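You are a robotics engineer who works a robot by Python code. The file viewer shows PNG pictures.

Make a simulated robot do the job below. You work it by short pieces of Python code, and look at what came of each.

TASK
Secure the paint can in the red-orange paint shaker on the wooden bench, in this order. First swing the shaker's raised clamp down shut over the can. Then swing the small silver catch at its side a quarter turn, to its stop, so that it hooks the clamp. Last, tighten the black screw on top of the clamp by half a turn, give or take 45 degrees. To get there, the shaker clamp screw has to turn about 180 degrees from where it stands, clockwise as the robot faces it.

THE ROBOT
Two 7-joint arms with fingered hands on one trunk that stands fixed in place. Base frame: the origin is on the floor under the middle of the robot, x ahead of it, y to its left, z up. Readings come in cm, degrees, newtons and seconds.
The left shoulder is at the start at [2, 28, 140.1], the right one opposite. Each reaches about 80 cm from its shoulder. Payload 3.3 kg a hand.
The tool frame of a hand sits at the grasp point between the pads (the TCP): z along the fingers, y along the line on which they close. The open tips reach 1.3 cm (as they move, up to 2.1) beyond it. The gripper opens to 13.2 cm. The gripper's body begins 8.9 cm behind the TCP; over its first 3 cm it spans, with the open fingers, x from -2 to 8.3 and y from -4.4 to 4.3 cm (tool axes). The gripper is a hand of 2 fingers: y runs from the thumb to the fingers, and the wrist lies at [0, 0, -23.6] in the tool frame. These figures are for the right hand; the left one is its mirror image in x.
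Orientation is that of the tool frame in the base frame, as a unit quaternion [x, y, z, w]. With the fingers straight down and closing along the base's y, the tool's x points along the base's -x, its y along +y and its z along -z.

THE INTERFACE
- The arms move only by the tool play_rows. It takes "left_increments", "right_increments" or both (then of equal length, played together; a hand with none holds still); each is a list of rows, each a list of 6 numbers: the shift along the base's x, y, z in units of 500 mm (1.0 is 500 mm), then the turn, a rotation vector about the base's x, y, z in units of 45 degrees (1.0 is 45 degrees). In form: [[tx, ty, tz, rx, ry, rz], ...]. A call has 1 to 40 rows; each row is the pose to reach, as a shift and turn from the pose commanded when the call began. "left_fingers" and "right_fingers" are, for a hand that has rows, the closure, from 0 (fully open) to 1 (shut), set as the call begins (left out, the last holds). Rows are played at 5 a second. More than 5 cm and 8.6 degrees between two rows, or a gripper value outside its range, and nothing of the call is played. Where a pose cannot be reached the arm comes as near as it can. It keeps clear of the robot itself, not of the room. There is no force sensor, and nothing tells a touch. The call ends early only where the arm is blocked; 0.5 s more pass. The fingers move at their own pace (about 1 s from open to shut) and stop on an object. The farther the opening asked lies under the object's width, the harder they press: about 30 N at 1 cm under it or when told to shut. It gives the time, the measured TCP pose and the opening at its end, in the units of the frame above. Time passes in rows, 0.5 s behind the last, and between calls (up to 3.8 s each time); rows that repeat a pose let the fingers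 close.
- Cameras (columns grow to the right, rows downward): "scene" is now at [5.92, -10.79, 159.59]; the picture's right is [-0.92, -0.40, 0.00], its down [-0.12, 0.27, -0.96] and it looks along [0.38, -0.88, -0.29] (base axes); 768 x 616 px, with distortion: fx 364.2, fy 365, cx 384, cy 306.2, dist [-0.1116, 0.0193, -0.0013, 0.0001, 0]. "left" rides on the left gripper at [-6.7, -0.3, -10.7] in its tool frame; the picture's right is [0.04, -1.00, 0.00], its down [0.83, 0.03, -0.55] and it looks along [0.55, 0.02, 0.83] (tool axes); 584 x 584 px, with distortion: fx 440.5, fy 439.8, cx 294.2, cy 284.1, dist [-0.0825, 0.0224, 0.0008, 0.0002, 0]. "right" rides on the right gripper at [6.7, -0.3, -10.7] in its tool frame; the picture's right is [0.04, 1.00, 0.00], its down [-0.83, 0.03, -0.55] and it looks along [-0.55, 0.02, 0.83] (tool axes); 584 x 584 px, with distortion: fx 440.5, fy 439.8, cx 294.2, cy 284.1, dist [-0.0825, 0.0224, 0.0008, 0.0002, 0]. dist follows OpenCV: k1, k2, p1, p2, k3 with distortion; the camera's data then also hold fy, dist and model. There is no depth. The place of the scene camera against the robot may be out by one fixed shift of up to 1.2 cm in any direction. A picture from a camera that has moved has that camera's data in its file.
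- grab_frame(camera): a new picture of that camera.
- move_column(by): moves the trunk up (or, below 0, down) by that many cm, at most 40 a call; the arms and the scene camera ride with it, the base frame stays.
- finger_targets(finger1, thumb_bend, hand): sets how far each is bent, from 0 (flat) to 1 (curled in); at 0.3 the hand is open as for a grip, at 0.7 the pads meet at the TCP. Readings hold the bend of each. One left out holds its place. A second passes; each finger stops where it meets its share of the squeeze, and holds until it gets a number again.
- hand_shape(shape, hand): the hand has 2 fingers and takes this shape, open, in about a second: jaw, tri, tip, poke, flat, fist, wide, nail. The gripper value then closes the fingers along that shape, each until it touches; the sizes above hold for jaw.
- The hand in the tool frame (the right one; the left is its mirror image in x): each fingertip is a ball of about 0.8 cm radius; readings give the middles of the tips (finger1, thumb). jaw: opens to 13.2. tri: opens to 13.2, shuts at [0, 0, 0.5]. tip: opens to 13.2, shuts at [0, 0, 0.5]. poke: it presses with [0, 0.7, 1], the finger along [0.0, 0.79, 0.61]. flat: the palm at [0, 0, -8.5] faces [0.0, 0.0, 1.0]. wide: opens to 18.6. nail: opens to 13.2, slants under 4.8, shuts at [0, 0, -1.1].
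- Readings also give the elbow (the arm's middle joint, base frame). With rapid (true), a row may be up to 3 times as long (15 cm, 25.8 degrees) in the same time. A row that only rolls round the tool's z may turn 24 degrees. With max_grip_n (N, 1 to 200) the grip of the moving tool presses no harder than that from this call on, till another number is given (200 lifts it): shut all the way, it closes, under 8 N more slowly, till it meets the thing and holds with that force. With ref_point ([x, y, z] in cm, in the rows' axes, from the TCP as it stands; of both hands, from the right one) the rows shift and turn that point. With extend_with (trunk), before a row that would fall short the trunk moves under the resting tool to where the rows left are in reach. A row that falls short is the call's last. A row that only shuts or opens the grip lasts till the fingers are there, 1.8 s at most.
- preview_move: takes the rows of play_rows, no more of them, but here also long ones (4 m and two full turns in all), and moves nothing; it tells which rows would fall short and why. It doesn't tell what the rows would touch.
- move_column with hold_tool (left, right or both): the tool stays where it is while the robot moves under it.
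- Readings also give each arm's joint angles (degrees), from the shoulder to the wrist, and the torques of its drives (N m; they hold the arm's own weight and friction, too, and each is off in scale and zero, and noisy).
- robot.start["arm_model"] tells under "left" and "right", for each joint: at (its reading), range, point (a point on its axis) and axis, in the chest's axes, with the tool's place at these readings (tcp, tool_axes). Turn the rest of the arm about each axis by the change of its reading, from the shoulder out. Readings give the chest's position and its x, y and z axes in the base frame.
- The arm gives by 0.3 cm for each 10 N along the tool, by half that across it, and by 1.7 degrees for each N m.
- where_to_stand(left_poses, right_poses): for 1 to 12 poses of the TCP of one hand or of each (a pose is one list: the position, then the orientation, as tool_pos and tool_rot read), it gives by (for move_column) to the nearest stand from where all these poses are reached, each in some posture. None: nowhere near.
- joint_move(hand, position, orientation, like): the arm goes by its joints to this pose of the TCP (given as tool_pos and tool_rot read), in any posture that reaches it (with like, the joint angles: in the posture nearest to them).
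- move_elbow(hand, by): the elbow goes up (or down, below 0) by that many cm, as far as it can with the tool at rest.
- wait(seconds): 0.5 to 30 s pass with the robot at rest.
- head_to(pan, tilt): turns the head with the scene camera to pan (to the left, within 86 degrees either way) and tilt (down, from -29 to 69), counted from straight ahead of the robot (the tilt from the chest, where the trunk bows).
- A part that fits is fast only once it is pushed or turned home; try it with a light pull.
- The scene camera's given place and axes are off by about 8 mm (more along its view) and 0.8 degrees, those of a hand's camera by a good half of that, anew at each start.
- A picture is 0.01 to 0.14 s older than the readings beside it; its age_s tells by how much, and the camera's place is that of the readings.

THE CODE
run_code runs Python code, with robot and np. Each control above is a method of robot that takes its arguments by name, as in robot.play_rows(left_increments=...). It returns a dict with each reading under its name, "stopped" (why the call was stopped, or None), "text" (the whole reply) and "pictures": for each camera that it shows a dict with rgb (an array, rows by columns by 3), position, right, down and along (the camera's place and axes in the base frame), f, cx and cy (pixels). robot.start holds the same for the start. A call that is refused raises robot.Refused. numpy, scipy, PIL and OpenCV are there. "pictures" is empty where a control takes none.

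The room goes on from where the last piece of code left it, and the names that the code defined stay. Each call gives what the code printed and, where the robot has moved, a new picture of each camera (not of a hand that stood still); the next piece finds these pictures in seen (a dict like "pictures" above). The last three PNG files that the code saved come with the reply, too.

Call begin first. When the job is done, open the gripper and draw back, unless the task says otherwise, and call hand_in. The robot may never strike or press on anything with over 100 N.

Request:
begin()

```text
The code runs in /workdir/runs/start0.
time_s: 0.0
left_tool_pos: [28.14, -2.88, 140.4]
left_tool_rot: [0.0, 1.0, 0.001, -0.001]
left_width: 13.2
left_shape: jaw
left_bend: [0.3, 0.3]
left_fingertips: [[-0.01, 7.42, 0.5], [-0.05, -7.51, 0.56]]
left_joint angles: [166.2, -16.4, -134.3, 78.8, 6.4, 79.8, -35.8]
left_joint torques: [8.1, 4.91, 0.37, -3.54, 0.09, -0.01, 0.01]
left_elbow: [10.83, 17.69, 166.4]
right_tool_pos: [21.08, -27.58, 140.44]
right_tool_rot: [0.001, 1.0, 0.001, 0.0]
right_width: 13.21
right_shape: jaw
right_bend: [0.3, 0.3]
right_fingertips: [[0.04, 7.36, 0.54], [0.0, -7.38, 0.47]]
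right_joint angles: [0.8, 146.7, 52.4, 123.2, -74.7, 70.3, 73.6]
right_joint torques: [3.08, 2.8, 2.04, -4.01, -0.01, 0.02, 0.02]
right_elbow: [3.33, -42.02, 165.62]
trunk travel left (down, up): [-68.2, 7.9]
chest position: [0.28, -0.09, 140.01]
chest axes: [[1.0, 0.0, -0.0029], [0.0, 1.0, 0.0016], [0.0029, -0.0016, 1.0]]
head pan, tilt: [-66.5, 16.8]
at 0 s; pictures: scene, right, left
```

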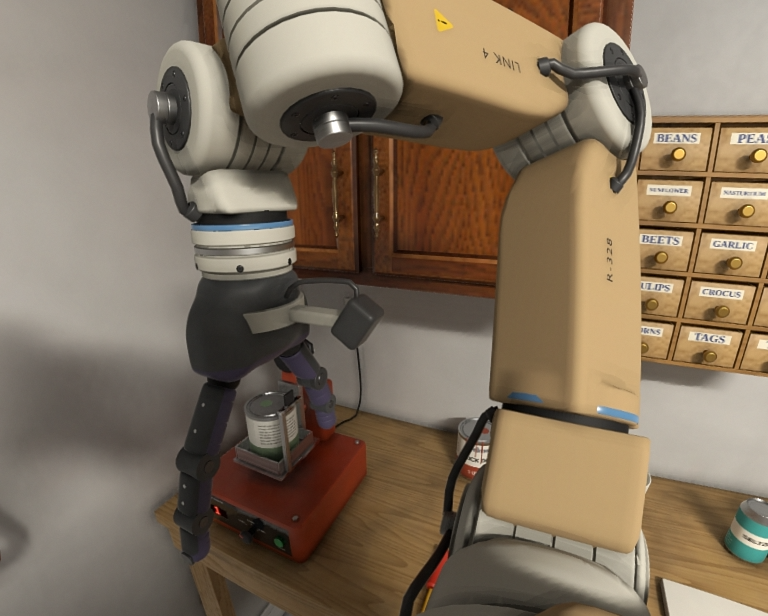

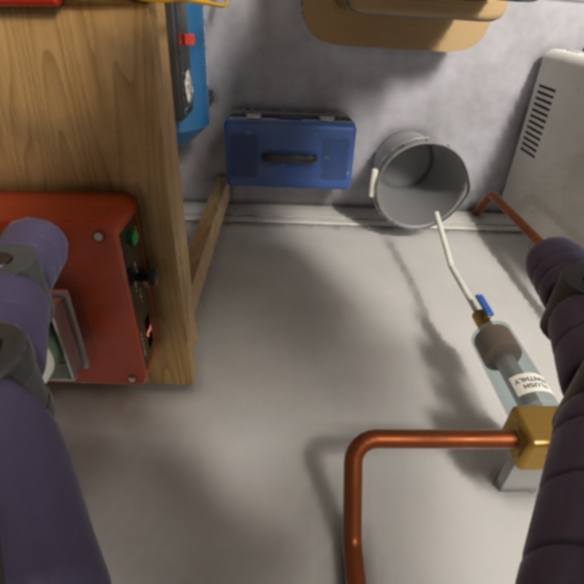

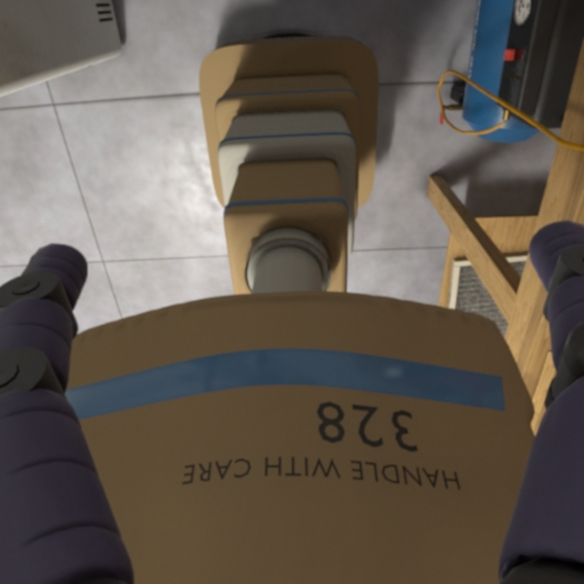

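```python
import json
from PIL import Image
s=robot.start
for k,v in s.items():
    if k!='pictures': print(k,':',v)
for c,p in s['pictures'].items():
    print(c,{k:v for k,v in p.items() if k!='rgb'})
Image.fromarray(s['pictures']['scene']['rgb']).crop((150,330,430,600)).resize((1120,1080),Image.LANCZOS).save('a.png')
```

```text
stopped : None
text : time_s: 0.0
left_tool_pos: [28.14, -2.88, 140.4]
left_tool_rot: [0.0, 1.0, 0.001, -0.001]
left_width: 13.2
left_shape: jaw
left_bend: [0.3, 0.3]
left_fingertips: [[-0.01, 7.42, 0.5], [-0.05, -7.51, 0.56]]
left_joint angles: [166.2, -16.4, -134.3, 78.8, 6.4, 79.8, -35.8]
left_joint torques: [8.1, 4.91, 0.37, -3.54, 0.09, -0.01, 0.01]
left_elbow: [10.83, 17.69, 166.4]
right_tool_pos: [21.08, -27.58, 140.44]
right_tool_rot: [0.001, 1.0, 0.001, 0.0]
right_width: 13.21
right_shape: jaw
right_bend: [0.3, 0.3]
right_fingertips: [[0.04, 7.36, 0.54], [0.0, -7.38, 0.47]]
right_joint angles: [0.8, 146.7, 52.4, 123.2, -74.7, 70.3, 73.6]
right_joint torques: [3.08, 2.8, 2.04, -4.01, -0.01, 0.02, 0.02]
right_elbow: [3.33, -42.02, 165.62]
trunk travel left (down, up): [-68.2, 7.9]
chest position: [0.28, -0.09, 140.01]
chest axes: [[1.0, 0.0, -0.0029], [0.0, 1.0, 0.0016], [0.0029, -0.0016, 1.0]]
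head pan, tilt: [-66.5, 16.8]
time_s : 0.0
left_tool_pos : [28.14, -2.88, 140.4]
left_tool_rot : [0.0, 1.0, 0.001, -0.001]
left_width : 13.2
left_shape : jaw
left_bend : [0.3, 0.3]
left_fingertips : [[-0.01, 7.42, 0.5], [-0.05, -7.51, 0.56]]
left_joint angles : [166.2, -16.4, -134.3, 78.8, 6.4, 79.8, -35.8]
left_joint torques : [8.1, 4.91, 0.37, -3.54, 0.09, -0.01, 0.01]
left_elbow : [10.83, 17.69, 166.4]
right_tool_pos : [21.08, -27.58, 140.44]
right_tool_rot : [0.001, 1.0, 0.001, 0.0]
right_width : 13.21
right_shape : jaw
right_bend : [0.3, 0.3]
right_fingertips : [[0.04, 7.36, 0.54], [0.0, -7.38, 0.47]]
right_joint angles : [0.8, 146.7, 52.4, 123.2, -74.7, 70.3, 73.6]
right_joint torques : [3.08, 2.8, 2.04, -4.01, -0.01, 0.02, 0.02]
right_elbow : [3.33, -42.02, 165.62]
trunk travel left (down, up) : [-68.2, 7.9]
chest position : [0.28, -0.09, 140.01]
chest axes : [[1.0, 0.0, -0.0029], [0.0, 1.0, 0.0016], [0.0029, -0.0016, 1.0]]
head pan, tilt : [-66.5, 16.8]
arm_model : {'left': {'at': [166.18, -16.43, -134.3, 78.78, 6.39, 79.79, -35.78], 'range': [[-66.0, 170.0], [-23.0, 147.0], [-147.0, 147.0], [2.0, 144.0], [-84.0, 84.0], [-115.0, 115.0], [-172.0, 172.0]], 'point': [[1.74, 21.64, 0.06], [1.74, 28.24, 0.05], [3.73, 25.79, 8.19], [10.15, 18.11, 26.17], [23.55, 3.28, 25.54], [27.63, -2.38, 24.31], [27.65, -2.38, 18.81]], 'axis': [[0.0, -1.0, 0.0016], [-0.9715, 0.0004, 0.237], [-0.2274, 0.2813, -0.9323], [0.7421, 0.67, 0.0212], [-0.1003, 0.1422, -0.9847], [0.8112, 0.5847, 0.0018], [-0.0033, 0.0015, 1.0]], 'slides': [False, False, False, False, False, False, False], 'tcp': [27.71, -2.41, 0.68], 'tool_axes': [[-1.0, 0.0, -0.0033], [0.0, 1.0, -0.0015], [0.0033, -0.0015, -1.0]]}, 'right': {'at': [0.84, 146.67, 52.45, 123.24, -74.69, 70.28, 73.64], 'range': [[-66.0, 170.0],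 [-23.0, 147.0], [-147.0, 147.0], [2.0, 144.0], [-84.0, 84.0], [-115.0, 115.0], [-172.0, 172.0]], 'point': [[1.74, -21.19, 0.13], [1.74, -27.8, 0.14], [1.62, -32.59, 7.44], [3.04, -41.88, 25.75], [14.07, -25.22, 26.71], [20.47, -27.1, 24.35], [20.5, -27.1, 18.85]], 'axis': [[0.0, -1.0, 0.0016], [-0.9999, 0.0, -0.0165], [-0.0138, -0.5482, 0.8363], [-0.7982, 0.5097, 0.321], [0.3185, -0.0951, 0.9431], [0.2823, 0.9593, 0.0013], [0.0055, -0.0002, -1.0]], 'slides': [False, False, False, False, False, False, False], 'tcp': [20.6, -27.11, 0.72], 'tool_axes': [[-1.0, 0.0008, -0.0055], [0.0008, 1.0, -0.0002], [0.0055, -0.0002, -1.0]]}}
scene {'position': array([  5.92, -10.79, 159.59]), 'right': array([-0.9168, -0.3994,  0.0011]), 'down': array([-0.1171,  0.2663, -0.9567]), 'along': array([ 0.3818, -0.8773, -0.2909]), 'f': 364.2, 'cx': 384.0, 'cy': 306.2, 'fy': 365.0, 'dist': array([-1.116e-01,  1.930e-02, -1.300e-03,  1.000e-04,  0.000e+00]), 'model': 'radial', 'age_s': 0.046}
right {'position': array([ 14.42, -27.89, 151.02]), 'right': array([-0.04  ,  0.9992,  0.0035]), 'down': array([0.8323, 0.0313, 0.5535]), 'along': array([ 0.553 ,  0.0251, -0.8328]), 'f': 440.5, 'cx': 294.2, 'cy': 284.1, 'fy': 439.8, 'dist': array([-0.0825,  0.0224,  0.0008,  0.0002,  0.    ]), 'model': 'radial', 'age_s': 0.046}
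left {'position': array([ 35.01,  -3.13, 151.07]), 'right': array([-4.150e-02, -9.992e-01, -8.000e-04]), 'down': array([-0.8316,  0.0342,  0.5543]), 'along': array([-0.5538,  0.0236, -0.8323]), 'f': 440.5, 'cx': 294.2, 'cy': 284.1, 'fy': 439.8, 'dist': array([-0.0825,  0.0224,  0.0008,  0.0002,  0.    ]), 'model': 'radial', 'age_s': 0.029}
at 0 s; pictures: a.png
```

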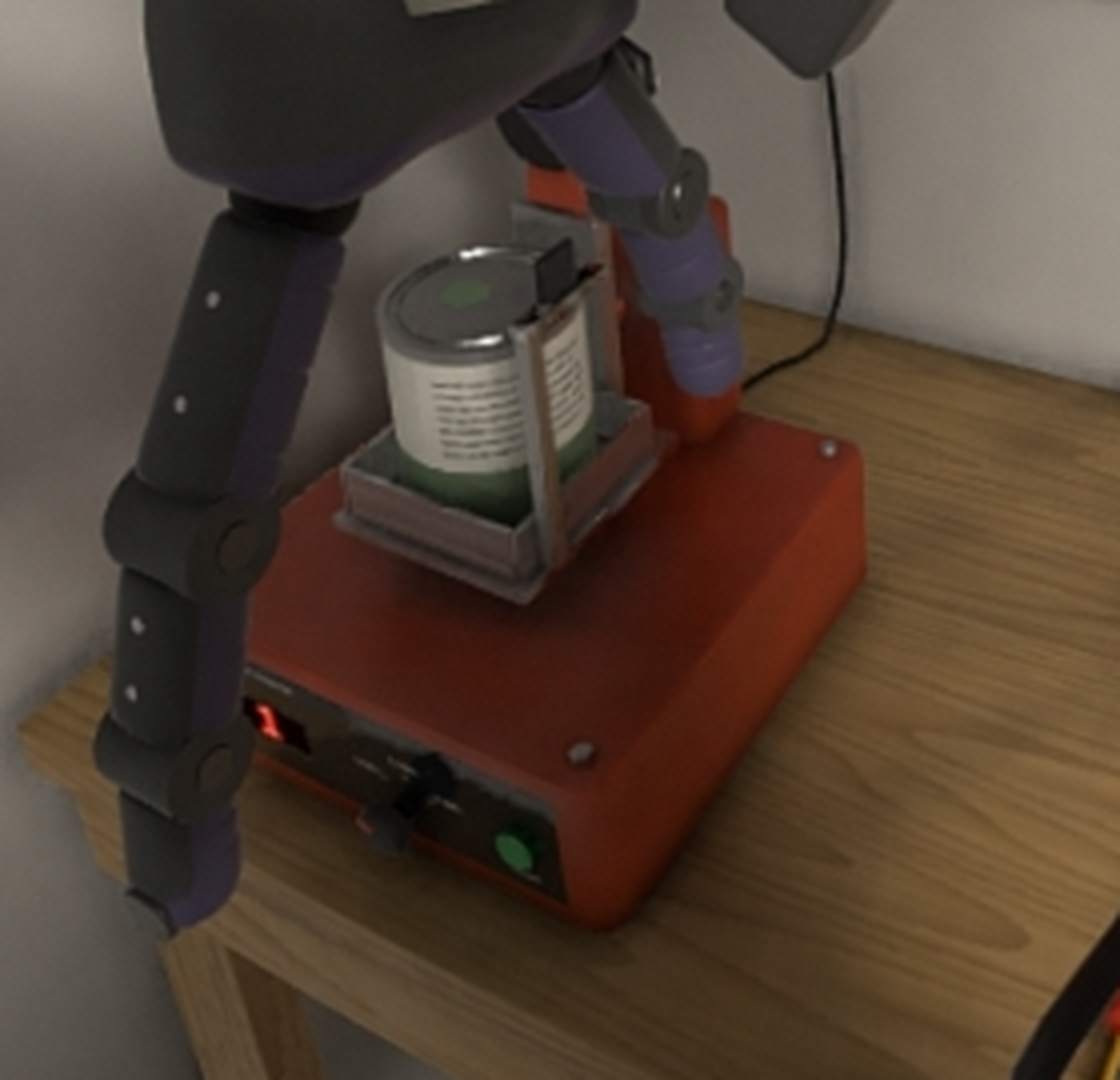

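```python
import cv2
from scipy.spatial.transform import Rotation as R
np.set_printoptions(precision=2,suppress=True,linewidth=150)
def K(p): return np.array([[p['f'],0,p['cx']],[0,p['fy'],p['cy']],[0,0,1.]])
def ray(p,uv):
    n=cv2.undistortPointsIter(np.array([[uv]],float),K(p),np.array(p['dist'],float),None,None,(3,100,1e-9))[0,0]
    d=n[0]*np.array(p['right'])+n[1]*np.array(p['down'])+np.array(p['along'])
    return np.array(p['position'],float),d/np.linalg.norm(d)
def proj(p,X):
    X=np.atleast_2d(np.array(X,float))-p['position']
    c=np.stack([X@p['right'],X@p['down'],X@p['along']],1)
    return cv2.projectPoints(c,np.zeros(3),np.zeros(3),K(p),np.array(p['dist'],float))[0][:,0]
def tri(*obs):
    A=np.zeros((3,3));b=np.zeros(3);rs=[]
    for p,uv in obs:
        o,d=ray(p,uv);M=np.eye(3)-np.outer(d,d);A+=M;b+=M@o;rs.append((o,M))
    X=np.linalg.solve(A,b)
    return X,np.array([np.linalg.norm(M@(X-o)) for o,M in rs])
def onz(p,uv,z):
    o,d=ray(p,uv);return o+d*(z-o[2])/d[2]
def crop(p,box,sc,name,gam=1.0):
    im=p['rgb']
    if gam!=1: im=(255*(im/255.)**gam).astype(np.uint8)
    Image.fromarray(im).crop(box).resize((int((box[2]-box[0])*sc),int((box[3]-box[1])*sc)),Image.BICUBIC).save(name)
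P0=s['pictures']
print(tri((P0['scene'],(278.7,542)),(P0['right'],(132,236))))
print(tri((P0['scene'],(295.2,518)),(P0['right'],(99,237))))
print(tri((P0['scene'],(156,512)),(P0['right'],(193,383))))
X,_=tri((P0['scene'],(295.2,518)),(P0['right'],(99,237)))
print(onz(P0['scene'],(357,442),X[2]))
```

```text
(array([ 44.61, -49.51,  95.48]), array([0.66, 0.66]))
(array([ 41.38, -51.37, 101.81]), array([0.52, 0.52]))
(array([ 77.33, -44.54,  92.02]), array([0.24, 0.24]))
[ 41.88 -76.79 101.81]
at 0 s; pictures: none, as the robot has not moved
```

```python
from scipy.optimize import least_squares
AM=s['arm_model']
last=dict(s)
def fk(q,hand='right',st=None,full=False):
    st=st or last
    m=AM[hand];Rm=np.eye(3);t=np.zeros(3);pts=[]
    for i in range(7):
        a=np.array(m['axis'][i]);a=a/np.linalg.norm(a);p=np.array(m['point'][i])
        pts.append(Rm@p+t)
        Ri=R.from_rotvec(a*np.radians(q[i]-m['at'][i])).as_matrix()
        t=Rm@(p-Ri@p)+t;Rm=Rm@Ri
    C=np.array(st['chest axes']).T;c=np.array(st['chest position'])
    pos=C@(Rm@np.array(m['tcp'])+t)+c
    rot=C@Rm@np.array(m['tool_axes']).T
    if full: return pos,rot,np.array([C@p+c for p in pts])
    return pos,rot
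print(fk(s['right_joint angles'],full=True))
def ik(pos,rot,q0,hand='right',st=None,w=0.002):
    rg=np.array(AM[hand]['range']);q0=np.clip(np.array(q0,float),rg[:,0]+2.1,rg[:,1]-2.1)
    def f(q):
        p,r=fk(q,hand,st)
        return np.r_[p-pos,np.degrees(R.from_matrix(r@rot.T).as_rotvec())*0.5,w*(q-q0)]
    r=least_squares(f,q0,bounds=(rg[:,0]+2,rg[:,1]-2))
    return r.x,np.linalg.norm(r.fun[:6])
def frame(z,x):
    z=np.array(z,float);z/=np.linalg.norm(z);x=np.array(x,float);x=x-z*(x@z);x/=np.linalg.norm(x)
    return np.stack([x,np.cross(z,x),z],1)
def upd(r):
    global last
    last={**last,**{k:v for k,v in r.items() if k!='pictures'}};return r
r=upd(robot.head_to(pan=-30,tilt=25));print(r['text'])
```

```text
(array([ 20.89, -27.2 , 140.62]), array([[-1.,  0.,  0.],
       [ 0.,  1.,  0.],
       [-0.,  0., -1.]]), array([[  2.02, -21.28, 140.1 ],
       [  2.02, -27.89, 140.1 ],
       [  1.93, -32.69, 147.4 ],
       [  3.41, -42.  , 165.69],
       [ 14.46, -25.35, 166.64],
       [ 20.85, -27.23, 164.25],
       [ 20.86, -27.23, 158.75]]))
time_s: 1.4
left_tool_pos: [28.12, -2.89, 140.39]
left_tool_rot: [0.0, 1.0, 0.002, -0.001]
left_width: 13.2
left_shape: jaw
left_bend: [0.3, 0.3]
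left_fingertips: [[-0.01, 7.42, 0.5], [-0.05, -7.51, 0.56]]
left_joint angles: [166.1, -16.5, -134.3, 78.7, 6.4, 79.9, -35.7]
left_joint torques: [8.07, 4.92, 0.42, -3.44, 0.09, 0.02, -0.01]
left_elbow: [10.57, 17.75, 166.17]
right_tool_pos: [21.05, -27.59, 140.41]
right_tool_rot: [0.001, 1.0, 0.001, 0.0]
right_width: 13.21
right_shape: jaw
right_bend: [0.3, 0.3]
right_fingertips: [[0.04, 7.36, 0.54], [0.0, -7.38, 0.47]]
right_joint angles: [0.8, 146.6, 52.4, 123.3, -74.7, 70.3, 73.7]
right_joint torques: [2.87, 2.67, 2.01, -3.88, -0.02, 0.05, 0.04]
right_elbow: [3.56, -42.31, 165.48]
trunk travel left (down, up): [-68.2, 7.9]
chest position: [0.28, -0.09, 140.01]
chest axes: [[1.0, 0.0, -0.0029], [0.0, 1.0, 0.0016], [0.0029, -0.0016, 1.0]]
head pan, tilt: [-29.9, 25.0]
at 1 s; pictures: scene
```

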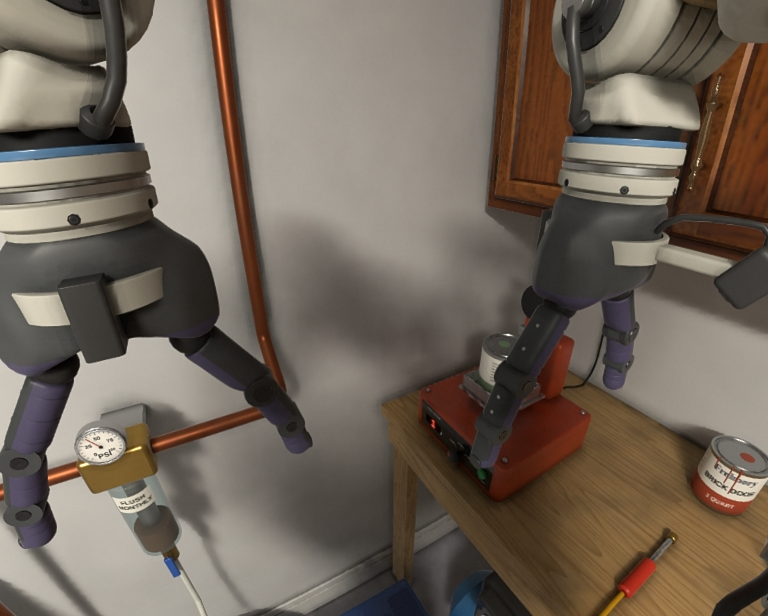

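```python
P1=seen['scene']
print({k:v for k,v in P1.items() if k!='rgb'})
for pos,z,x in [((42,-38,130),(0.75,-0.65,-0.1),(0,0,1)),((45,-35,128),(0.6,-0.8,-0.1),(0,0,1)),((35,-48,128),(0.85,-0.5,-0.1),(0,0,1)),((50,-35,125),(0.4,-0.9,-0.1),(0,0,1))]:
    rot=frame(z,x)
    for q0 in ([20,20,0,100,0,0,0],[20,30,0,100,0,0,90],[20,30,0,100,0,0,-90]):
        q,e=ik(np.array(pos),rot,q0)
        print(pos,q,round(e,2),fk(q,full=True)[2][3])
dn=R.from_matrix(frame((0,0,-1),(-1,0,0))).as_quat()
for p in [(54,-65,122),(50,-60,122),(45,-55,122)]:
    print(robot.where_to_stand(right_poses=[list(p)+list(dn)])['text'])
```

```text
{'position': array([ 11.08,  -5.87, 157.96]), 'right': array([-0.5 , -0.87, -0.  ]), 'down': array([-0.37,  0.21, -0.91]), 'along': array([ 0.78, -0.45, -0.42]), 'f': 364.2, 'cx': 384.0, 'cy': 306.2, 'fy': 365.0, 'dist': array([-0.11,  0.02, -0.  ,  0.  ,  0.  ]), 'model': 'radial', 'age_s': 0.028}
(42, -38, 130) [ 14.4  -21.   -21.35 141.71  76.4  -19.31  15.26] 0.0 [ 11.22 -16.49 114.78]
(42, -38, 130) [ 14.39 -21.   -21.34 141.7   76.39 -19.31  15.28] 0.0 [ 11.22 -16.49 114.78]
(42, -38, 130) [ -53.53  145.     12.04  142.     42.37 -113.   -158.45] 4.31 [ 23.13 -44.1  152.23]
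(45, -35, 128) [ 19.49 -21.   -25.2  117.15  82.    -2.52  35.48] 0.99 [ 13.34 -16.33 115.73]
(45, -35, 128) [ 19.49 -21.   -25.2  117.15  82.    -2.52  35.49] 0.99 [ 13.34 -16.33 115.73]
(45, -35, 128) [  80.15   51.27  -98.54  123.73   -0.07 -113.   -163.51] 8.89 [ 22.06 -48.85 136.18]
(35, -48, 128) [-13.92  -3.24  30.21 142.    -0.09 -39.46  94.33] 5.23 [ -2.65 -27.67 111.22]
(35, -48, 128) [-13.93  -3.22  30.22 142.    -0.12 -39.46  94.37] 5.23 [ -2.65 -27.68 111.22]
(35, -48, 128) [ -55.75  145.    -10.91  142.    -12.84 -112.74  -87.47] 5.25 [ 23.06 -45.03 151.03]
(50, -35, 125) [ 30.24 -21.   -15.08  87.2   82.     3.04  57.37] 3.78 [ 17.92 -16.77 118.21]
(50, -35, 125) [ 30.24 -21.   -15.08  87.19  82.     3.04  57.37] 3.78 [ 17.92 -16.77 118.21]
(50, -35, 125) [  73.     21.25  -91.81   72.78    0.02 -113.   -163.17] 8.63 [ 28.92 -35.8  131.76]
by: None
by: None
by: 0.0
at 1 s; pictures: scene
```

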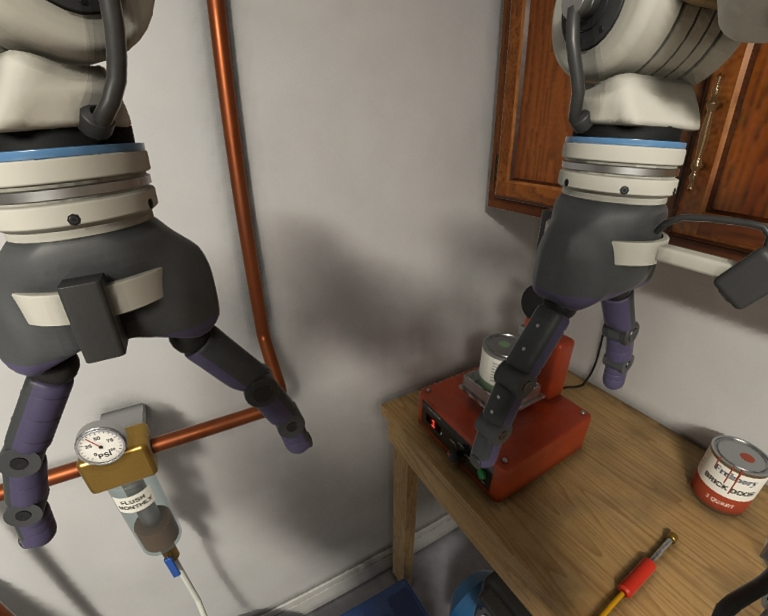

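```python
print('wall',onz(P0['scene'],(370,412),91),onz(P0['scene'],(700,487),91))
o,d1=ray(P0['scene'],(300,277));_,d2=ray(P0['scene'],(495,297));n=np.cross(d1,d2)
o2,d=ray(P1,(487,208));print('cab',o2+d*((o-o2)@n)/(d@n))
for y in(-65,-70,-75,-80): print(y,o2+d*(y-o2[1])/d[1])
def pose(hand='right'):
    return np.array(last[hand+'_tool_pos'],float),R.from_quat(last[hand+'_tool_rot']).as_matrix()
def mkrows(wps,hand='right',step=2.5,astep=6,start=None):
    p0,r0=start or pose(hand);rows=[];pp,rp=p0,r0
    for p,r in wps:
        p=np.array(p,float);r=rp if r is None else r
        rv=R.from_matrix(r@rp.T).as_rotvec()
        n=max(1,int(np.ceil(max(np.linalg.norm(p-pp)/step,np.degrees(np.linalg.norm(rv))/astep)-1e-6)))
        for i in range(1,n+1):
            pi=pp+(p-pp)*i/n;ri=R.from_rotvec(rv*i/n).as_matrix()@rp
            rows.append(list((pi-p0)/50)+list(np.degrees(R.from_matrix(ri@r0.T).as_rotvec())/45))
        pp,rp=p,r
    return [[float(v) for v in r] for r in rows]
def show(r,hand='right'):
    print('t',r['time_s'],'stopped',r['stopped'],'pos',r[hand+'_tool_pos'],'rot',r[hand+'_tool_rot'],'w',r[hand+'_width'],'\n q',r[hand+'_joint angles'],'tq',r[hand+'_joint torques'],'elbow',r[hand+'_elbow'],'chest',r['chest position'])
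def prev(wps,hand='right',**k):
    r=robot.preview_move(**{hand+'_increments':mkrows(wps,hand,**k)});print(r['text']);return r
def go(wps,hand='right',fing=None,step=2.5,astep=6,start=None,**k):
    a={hand+'_increments':mkrows(wps,hand,step,astep,start)}
    if fing is not None:a[hand+'_fingers']=fing
    r=upd(robot.play_rows(**a,**k));show(r,hand);return r
rot=frame((0.3,-0.3,-0.9),(-0.7,0.7,0))
prev([((30,-42,128),rot)])
print(ik(np.array((30,-42,128)),rot,last['right_joint angles']))
```

```text
wall [  51.92 -104.89   91.  ] [ -42.22 -103.76   91.  ]
cab [ 97.62 -94.36 137.32]
-65 [ 68.9  -65.   144.17]
-70 [ 73.79 -70.   143.  ]
-75 [ 78.68 -75.   141.84]
-80 [ 83.57 -80.   140.67]
every row is in reach
right fingertips at the last pose, as now bent (base frame): [[35.3, -36.7, 127.7], [24.9, -47.2, 127.7]]
(array([ -4.05, 141.62,  21.7 , 142.  , -63.65,  15.71, 117.27]), np.float64(0.029327525511841073))
at 1 s; pictures: scene
```

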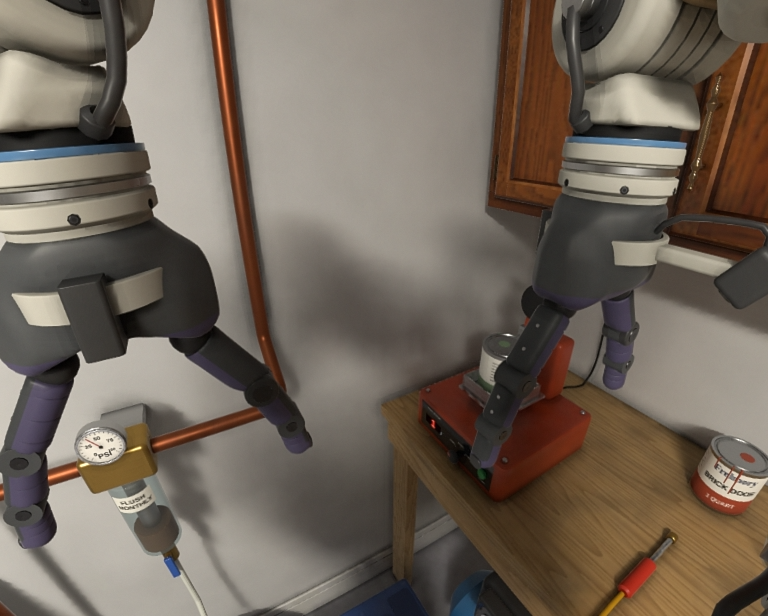

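```python
r=go([((30,-42,128),rot)])
r=upd(robot.head_to(pan=-50,tilt=28))
```

```text
t 3.7 stopped None pos [30.02, -41.99, 127.93] rot [0.372, 0.902, -0.085, 0.2] w 13.21 
 q [-7.4, 136.8, 30.4, 142.9, -71.7, 17.0, 118.7] tq [5.42, 5.36, 3.42, -2.65, -0.25, -0.3, 0.03] elbow [7.38, -46.79, 161.82] chest [0.45, -0.34, 139.92]
at 5 s; pictures: scene, right
```

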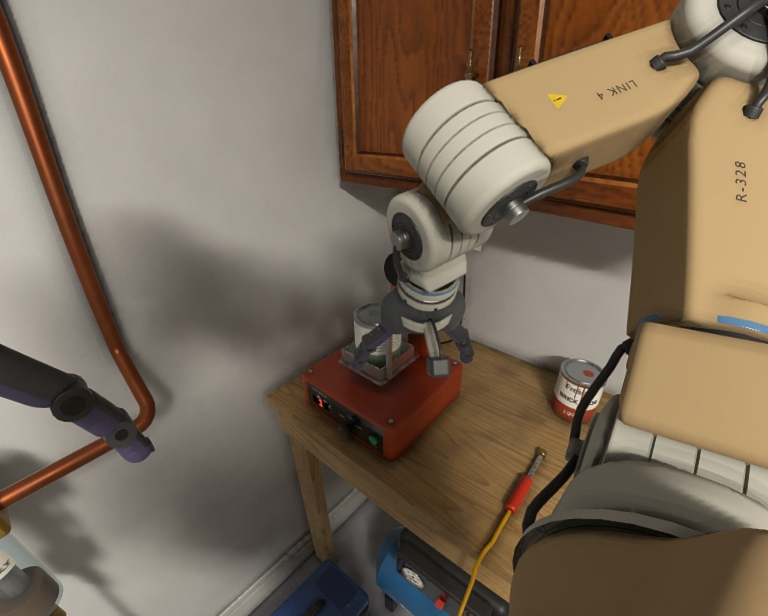

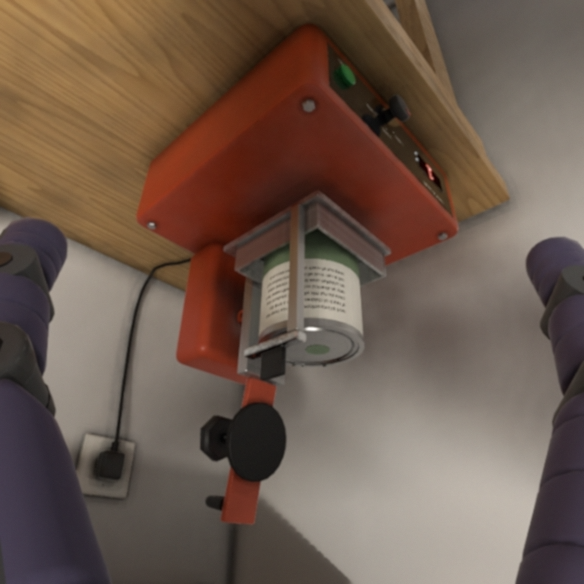

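```python
P2=seen['right'];S2=seen['scene']
def rcrop(p,box,sc,name,gam=0.8):
    im=(255*(p['rgb']/255.)**gam).astype(np.uint8)
    Image.fromarray(im).crop(box).resize((int((box[2]-box[0])*sc),int((box[3]-box[1])*sc)),Image.BICUBIC).rotate(180).save(name)
rcrop(P2,(160,180,410,540),3.5,'a.png')
print(tri((P0['right'],(99,237)),(P2,(309,105))))
print(tri((P0['right'],(133,379)),(P2,(443,236))))
print(tri((P0['scene'],(357,442)),(P2,(152,226))))
print(tri((P0['scene'],(265.8,403)),(P2,(317,349))))
```

```text
(array([ 49.1 , -58.53,  86.5 ]), array([0.27, 0.27]))
(array([ 67.9 , -51.88, 100.1 ]), array([0.2, 0.2]))
(array([ 39.19, -72.2 , 105.34]), array([0.47, 0.47]))
(array([ 59.76, -66.22, 114.26]), array([0.02, 0.02]))
at 5 s; pictures: a.png
```

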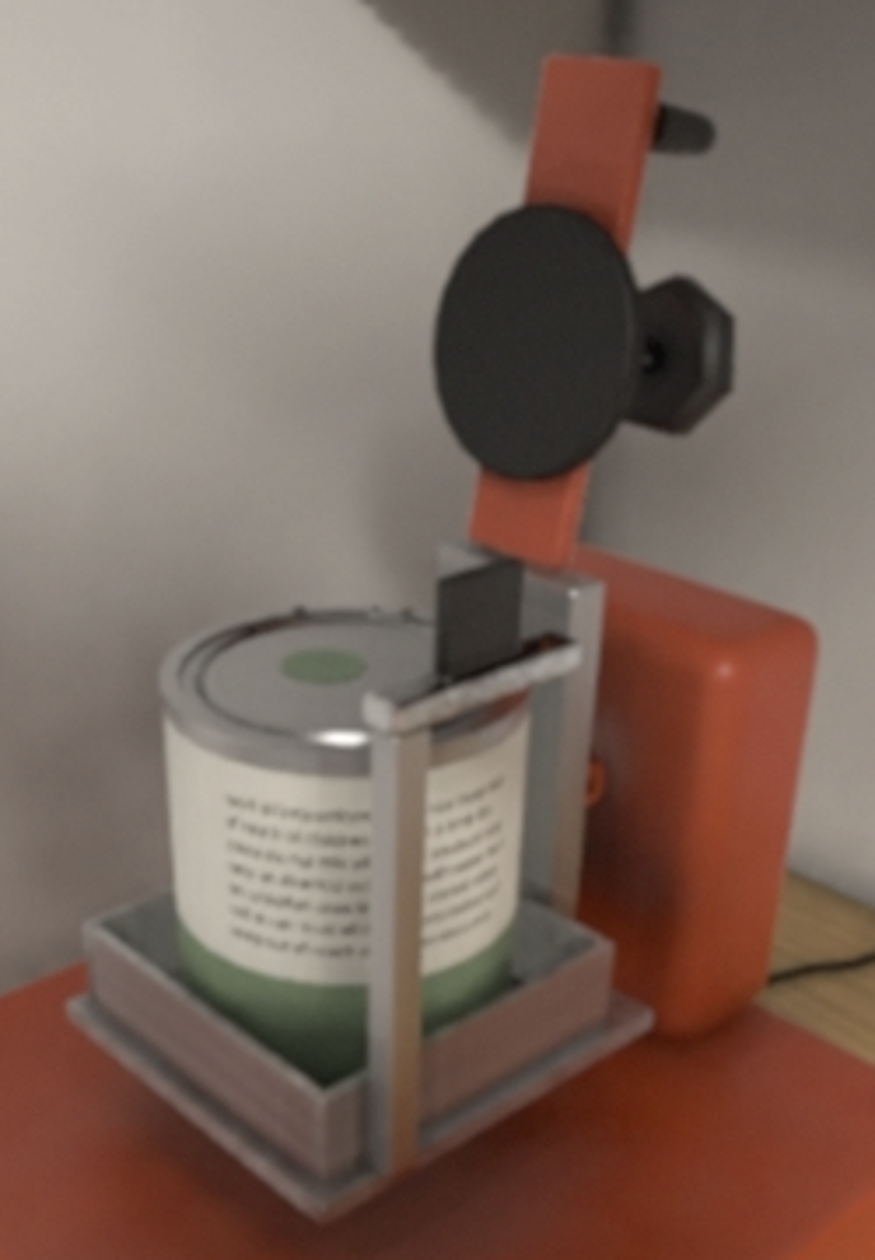

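```python
def campose(hand='right'):
    p=s['pictures'][hand];tp=np.array(s[hand+'_tool_pos']);tr=R.from_quat(s[hand+'_tool_rot']).as_matrix()
    return tr.T@(p['position']-tp),tr.T@np.stack([p['right'],p['down'],p['along']],1)
def look(cpos,tgt,down,hand='right'):
    cp,cr=campose(hand);a=np.array(tgt,float)-cpos;a/=np.linalg.norm(a)
    d=np.array(down,float);d=d-a*(d@a);d/=np.linalg.norm(d)
    Rc=np.stack([np.cross(d,a),d,a],1);rot=Rc@cr.T
    return np.array(cpos)-rot@cp,rot
T=(55,-67,118)
for c in [(28,-62,128),(30,-65,125),(50,-35,130),(45,-35,135),(55,-35,128)]:
  for dn in [(0,0,1),(0,0,-1),(1,1,0),(-1,-1,0)]:
    p,rt=look(c,T,dn);q,e=ik(p,rt,last['right_joint angles'])
    print(c,dn,p,rt[:,2],q,round(e,1),fk(q,full=True)[2][3])
```

```text
(28, -62, 128) (0, 0, 1) [ 39.45 -64.11 123.44] [ 0.58 -0.11 -0.81] [  6.56 120.59 -29.42  97.28 -28.15  13.86  29.97] 0.0 [  3.08 -53.92 153.81]
(28, -62, 128) (0, 0, -1) [ 39.65 -64.16 124.01] [ 0.96 -0.18  0.24] [  76.33   91.14 -145.     98.28   82.    -12.82  170.  ] 2.8 [  2.64 -57.28 137.5 ]
(28, -62, 128) (1, 1, 0) [ 39.47 -64.42 123.65] [ 0.63 -0.66 -0.4 ] [-29.31 142.31 -24.92 124.19 -18.99 -55.02   4.55] 0.0 [ 15.35 -46.89 158.19]
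(28, -62, 128) (-1, -1, 0) [ 39.63 -63.85 123.79] [ 0.91  0.38 -0.17] [-40.22  91.2  -19.09  53.24  69.56  41.19 148.6 ] 0.0 [  4.   -57.27 138.03]
(30, -65, 125) (0, 0, 1) [ 41.92 -65.95 121.35] [ 0.65 -0.05 -0.76] [ -0.5  115.91 -29.98  88.51 -16.84  17.65  22.88] 0.0 [  4.74 -54.95 151.43]
(30, -65, 125) (0, 0, -1) [ 42.08 -65.97 121.93] [ 0.95 -0.07  0.31] [ -7.94  34.06  47.59  73.83 -32.68  32.7  120.02] 0.0 [  0.85 -46.17 117.01]
(30, -65, 125) (1, 1, 0) [ 41.96 -66.25 121.57] [ 0.72 -0.6  -0.34] [-43.13 145.   -37.46 115.54  20.26 -57.65 -11.77] 0.0 [ 19.46 -46.26 155.13]
(30, -65, 125) (-1, -1, 0) [ 42.05 -65.67 121.71] [ 0.88  0.47 -0.11] [ 11.96  76.65 -21.55  38.44 -11.21  74.45  85.07] 0.0 [  6.34 -56.23 132.98]
(50, -35, 130) (0, 0, 1) [ 51.8  -46.48 125.37] [ 0.09 -0.58 -0.81] [-55.23 145.    48.96  81.43 -82.    -2.11 118.72] 6.8 [ 23.83 -43.09 152.76]
(50, -35, 130) (0, 0, -1) [ 51.82 -46.69 125.94] [ 0.15 -0.96  0.23] [-64.   145.    36.53  88.2  -82.   -58.79 -62.36] 21.2 [ 25.48 -43.46 148.81]
(50, -35, 130) (1, 1, 0) [ 51.52 -46.65 125.72] [-0.4  -0.9  -0.16] [-62.61 145.    36.3   77.94 -82.   -20.94  20.18] 26.4 [ 25.25 -43.47 149.37]
(50, -35, 130) (-1, -1, 0) [ 52.1  -46.51 125.59] [ 0.64 -0.64 -0.42] [-64.   122.46  59.82 108.24 -65.87 -52.37 170.  ] 7.2 [ 18.69 -51.39 146.47]
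(45, -35, 135) (0, 0, 1) [ 48.29 -45.51 129.08] [ 0.15 -0.47 -0.87] [-44.38 145.    44.72  87.9  -82.     8.37 113.69] 4.2 [ 21.1  -43.21 156.44]
(45, -35, 135) (0, 0, -1) [ 48.36 -45.78 129.62] [ 0.3  -0.95  0.12] [-64.   145.    38.55  90.48 -82.   -59.81 -61.46] 18.1 [ 25.49 -43.4  148.89]
(45, -35, 135) (1, 1, 0) [ 48.05 -45.76 129.4 ] [-0.27 -0.93 -0.26] [-48.37 145.    29.87  94.   -82.   -13.16  22.27] 23.1 [ 22.24 -43.69 154.53]
(45, -35, 135) (-1, -1, 0) [ 48.6  -45.53 129.29] [ 0.72 -0.49 -0.49] [-64.   112.76  76.47 119.2  -77.86 -44.09 170.  ] 5.3 [ 14.86 -53.93 145.45]
(55, -35, 128) (0, 0, 1) [ 55.01 -46.84 123.98] [-0.   -0.63 -0.78] [-61.87 145.    53.25  73.68 -82.    -6.99 120.74] 10.1 [ 25.15 -42.98 150.35]
(55, -35, 128) (0, 0, -1) [ 54.99 -47.02 124.56] [ 0.   -0.96  0.28] [-64.   145.    37.42  84.38 -82.   -57.04 -66.18] 24.7 [ 25.48 -43.43 148.85]
(55, -35, 128) (1, 1, 0) [ 54.71 -46.96 124.35] [-0.53 -0.84 -0.1 ] [-64.   145.    36.69  74.11 -82.   -20.03  19.98] 30.2 [ 25.48 -43.46 148.82]
(55, -35, 128) (-1, -1, 0) [ 55.29 -46.91 124.19] [ 0.53 -0.75 -0.4 ] [-64.   140.12  57.    83.63 -71.75 -37.36 170.  ] 9.2 [ 24.3  -44.99 149.06]
at 5 s; pictures: none, as the robot has not moved
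```

```python
p,rt=look((27,-57,127),(55,-67,119),(0,0,1));print(p,p-23.6*rt[:,2])
prev([(p,rt)])
r=go([(p,rt)])
```

```text
[ 38.3  -61.03 123.46] [ 23.63 -55.75 141.18]
every row is in reach
right fingertips at the last pose, as now bent (base frame): [[41.2, -54.1, 123.5], [35.8, -67.9, 123.0]]
t 7.1 stopped None pos [38.23, -61.07, 123.45] rot [0.182, 0.919, -0.053, 0.346] w 13.21 
 q [36.2, 108.8, -34.9, 113.3, -52.2, -8.8, 37.1] tq [3.69, 9.58, 6.0, -1.08, 0.91, -0.34, 0.03] elbow [-0.69, -55.96, 147.59] chest [0.37, -0.47, 139.73]
at 7 s; pictures: scene, right
```

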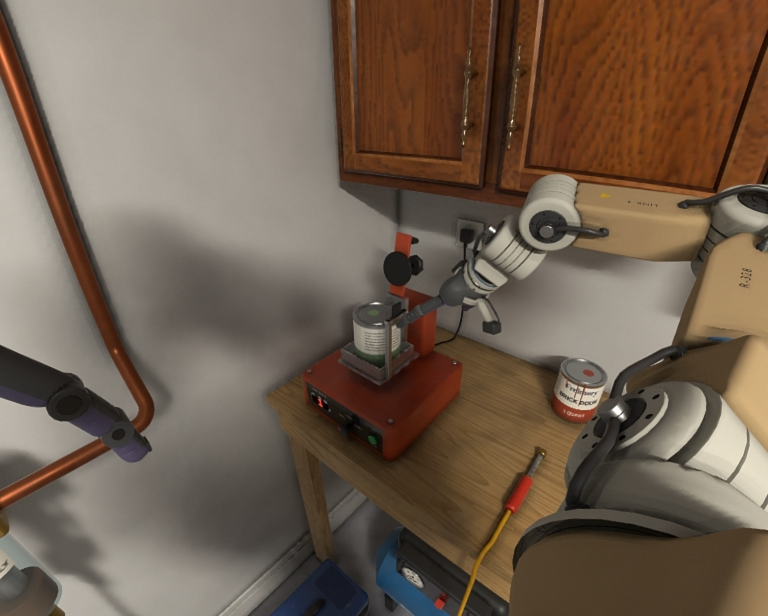

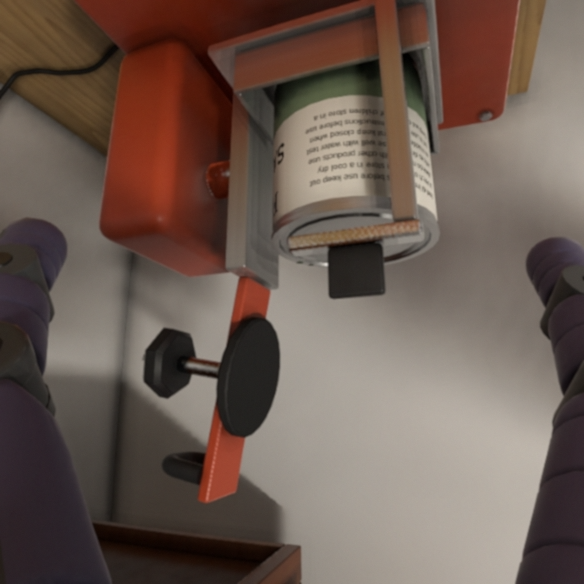

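```python
from PIL import ImageDraw
P3=seen['right'];S3=seen['scene']
def gcrop(p,box,sc,name,gam=0.75,g=20,pts=None,lines=None):
    im=(255*(p['rgb']/255.)**gam).astype(np.uint8)
    I=Image.fromarray(im).crop(box).resize((int((box[2]-box[0])*sc),int((box[3]-box[1])*sc)),Image.BICUBIC)
    d=ImageDraw.Draw(I)
    f=lambda u:((u[0]+.5-box[0])*sc,(u[1]+.5-box[1])*sc)
    if g:
      for x in range(-(-box[0]//g)*g,box[2],g):
        d.text((f((x,0))[0]+2,2),str(x),fill=(255,255,0))
        for y in range(-(-box[1]//g)*g,box[3],g):
            X,Y=f((x,y));d.line([X-3,Y,X+3,Y],fill=(0,255,255));d.line([X,Y-3,X,Y+3],fill=(0,255,255))
      for y in range(-(-box[1]//g)*g,box[3],g): d.text((2,f((0,y))[1]+2),str(y),fill=(255,255,0))
    if pts is not None:
        for u in proj(p,pts):
            X,Y=f(u);d.ellipse([X-3,Y-3,X+3,Y+3],outline=(255,0,255))
    if lines is not None:
        for L in lines: d.line([f(u) for u in proj(p,L)],fill=(0,255,0))
    I.save(name)
gcrop(P3,(130,190,450,520),3.5,'a.png')
gcrop(P2,(180,300,380,540),5,'b.png')
gcrop(S3,(330,220,450,400),6,'c.png')
```

```text
at 7 s; pictures: a.png, b.png, c.png
```

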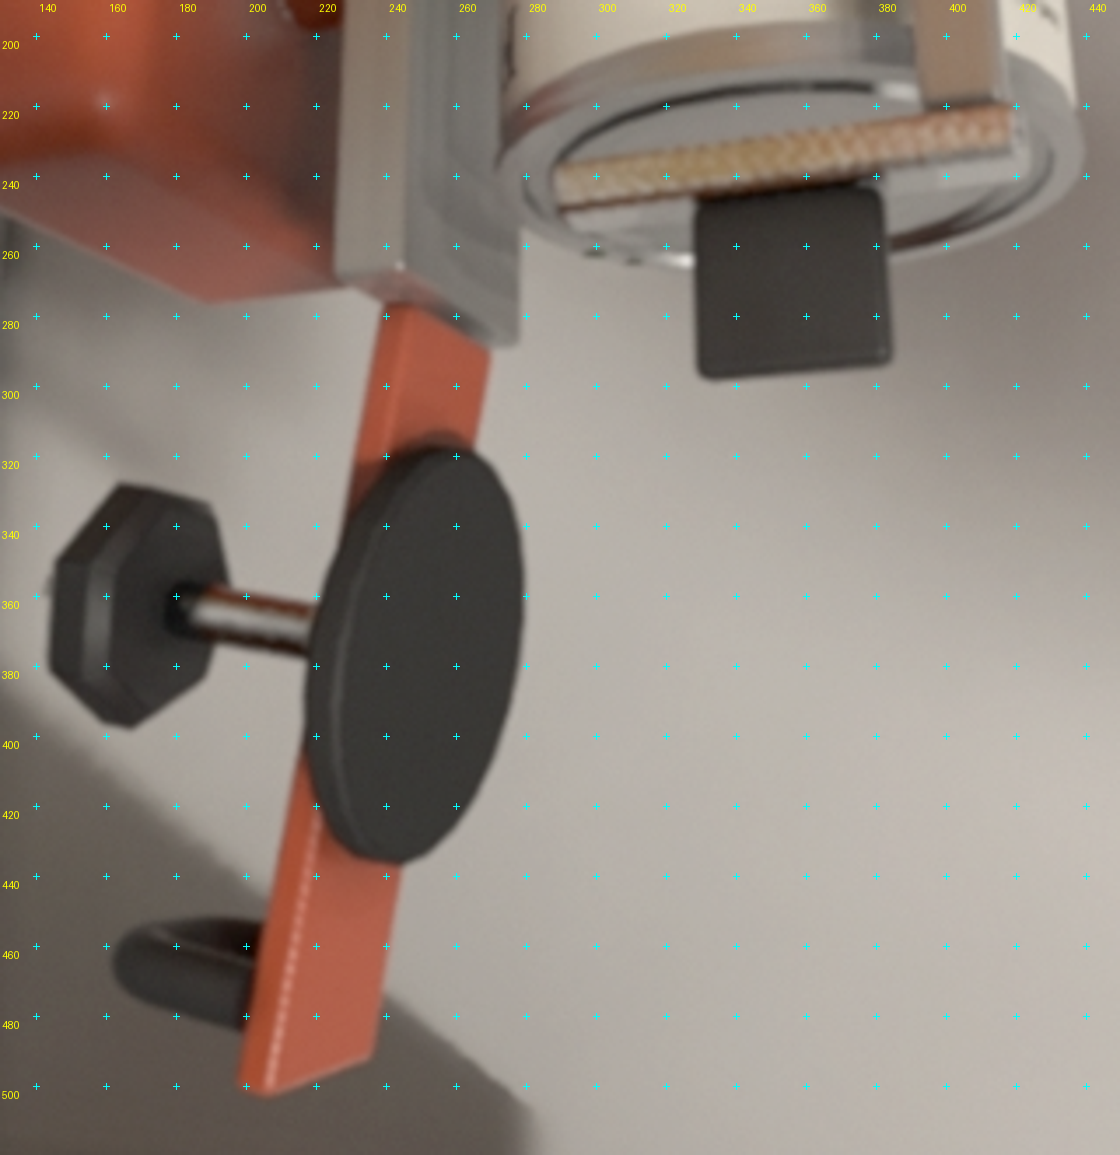

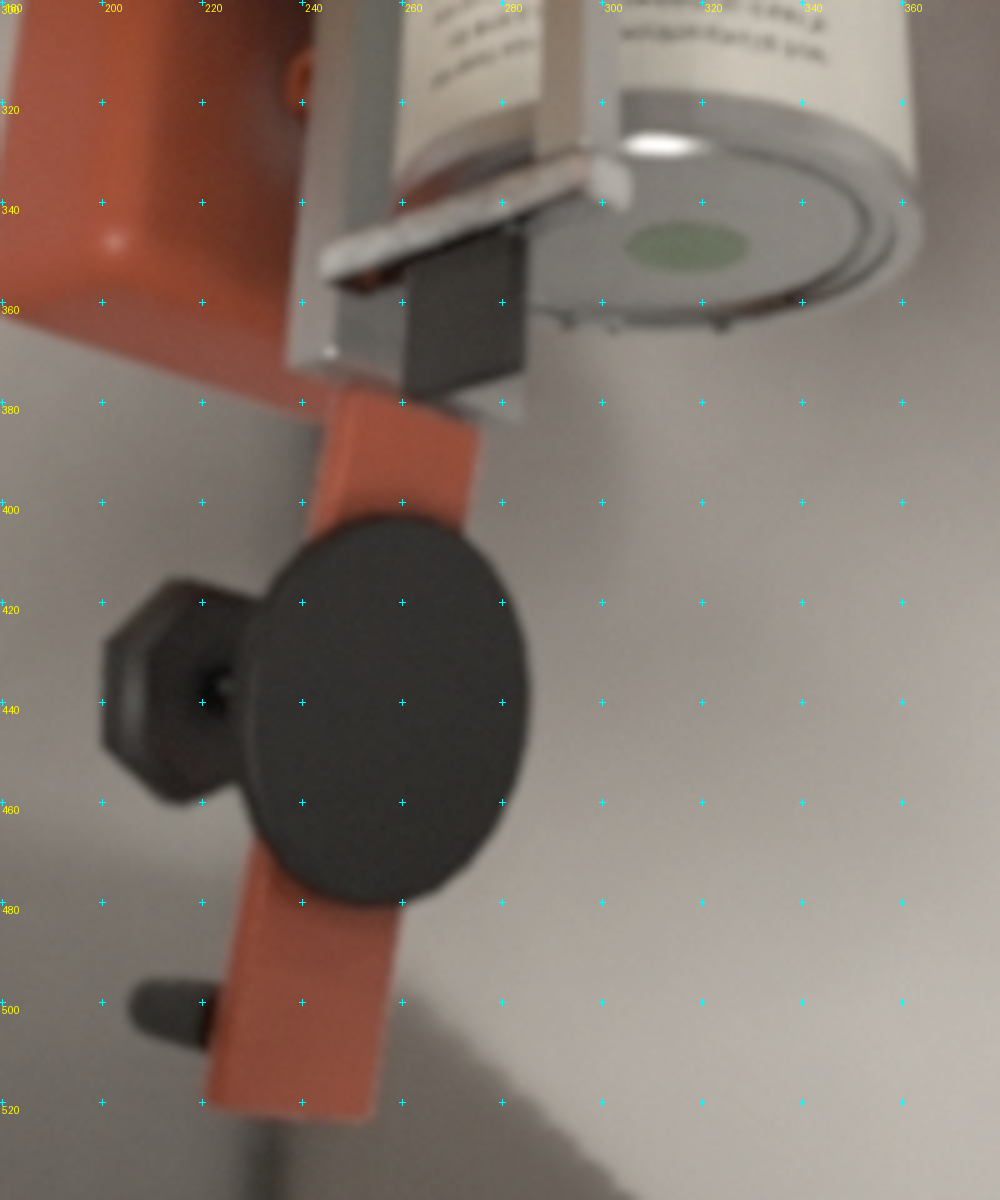

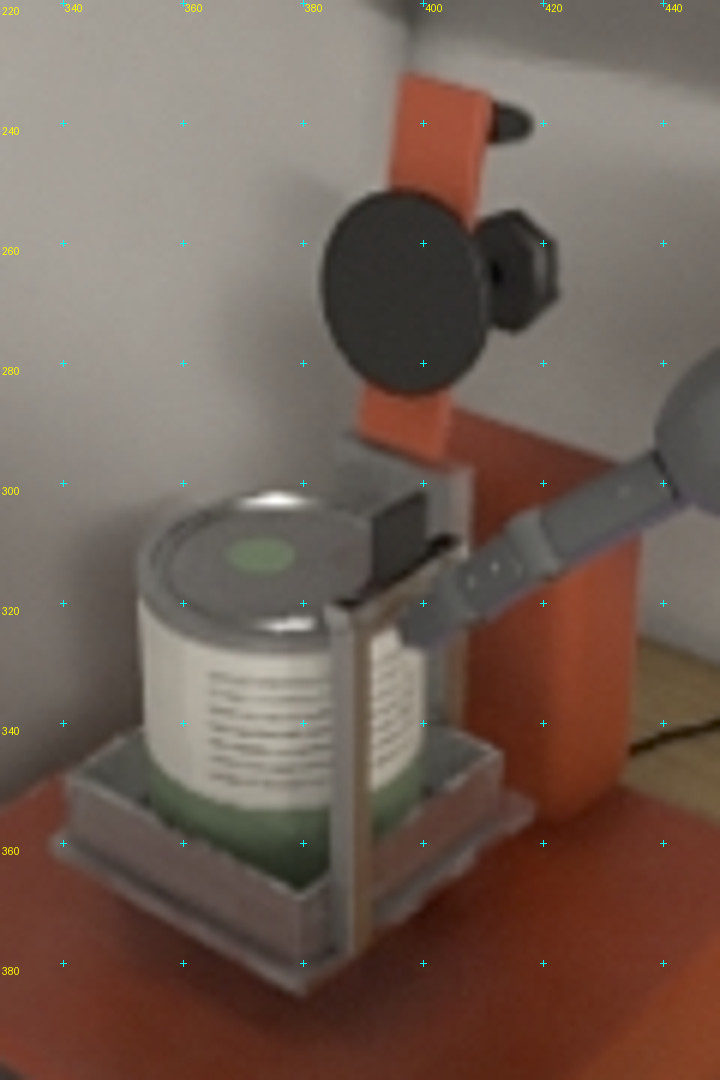

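```python
M={'tipN':((206.6,501.8),(223.9,521.1),(410.7,235.3)),'tipF':((235.8,490.9),(253.9,523.5),(396.5,231.7)),
'tabB':((329.5,297.5),(260.5,379.1),(400.2,301.5)),'tabF':((383.8,292.9),(283.9,373.1),(391.5,305.3)),
'bartip':((289,243),(243.9,351.9),None),'barroot':((418,226.6),(297.1,333.9),None),'plateN':((243.8,265.5),(245.5,369.7),None),
'plateF':((277.5,288.5),(283.5,383.5),(386.5,291.5)),
'pad':((251.8,376.6),(257.1,441.9),(396.5,268.2)),'knobU':((181,363.2),(222.5,437.9),(411,264.5)),
'levbaseN':((246,276.5),(249.5,377),(402.5,296)),'levbaseF':((269,289),(275,385.5),(389,291)),
'screwF':((486,117),(443,236),None),'hand':((162,464),(205,501),(417.5,240))}
G={}
for k,(a,b,c) in M.items():
    X,e=tri((P3,a),(P2,b));G[k]=X
    print(k,X,e,proj(S3,X)[0]-c if c else '')
```

```text
tipN [ 52.48 -71.95 133.  ] [0.04 0.04] [4.45 2.46]
tipF [ 56.44 -71.97 133.02] [0.05 0.05] [4.29 2.43]
tabB [ 47.58 -62.5  121.92] [0.09 0.09] [5.46 3.86]
tabF [ 47.76 -59.82 121.9 ] [0.12 0.12] [5.4 4.7]
bartip [ 47.08 -64.48 118.96] [0.12 0.12] 
barroot [ 47.25 -57.92 118.95] [0.17 0.17] 
plateN [ 51.56 -69.33 118.31] [0.12 0.12] 
plateF [ 57.38 -69.3  118.4 ] [0.08 0.08] [3.05 4.16]
pad [ 54.45 -69.97 125.31] [0.12 0.12] [5.17 2.77]
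knobU [ 54.27 -75.6  124.25] [0.11 0.11] [5.61 3.76]
levbaseN [ 52.41 -69.58 118.83] [0.14 0.14] [4.54 3.78]
levbaseF [ 56.3  -69.57 118.77] [0.16 0.16] [4.82 4.19]
screwF [ 67.3  -51.48 100.27] [0.17 0.17] 
hand [ 52.78 -75.65 131.02] [0.08 0.08] [5.77 2.11]
at 7 s; pictures: none, as the robot has not moved
```

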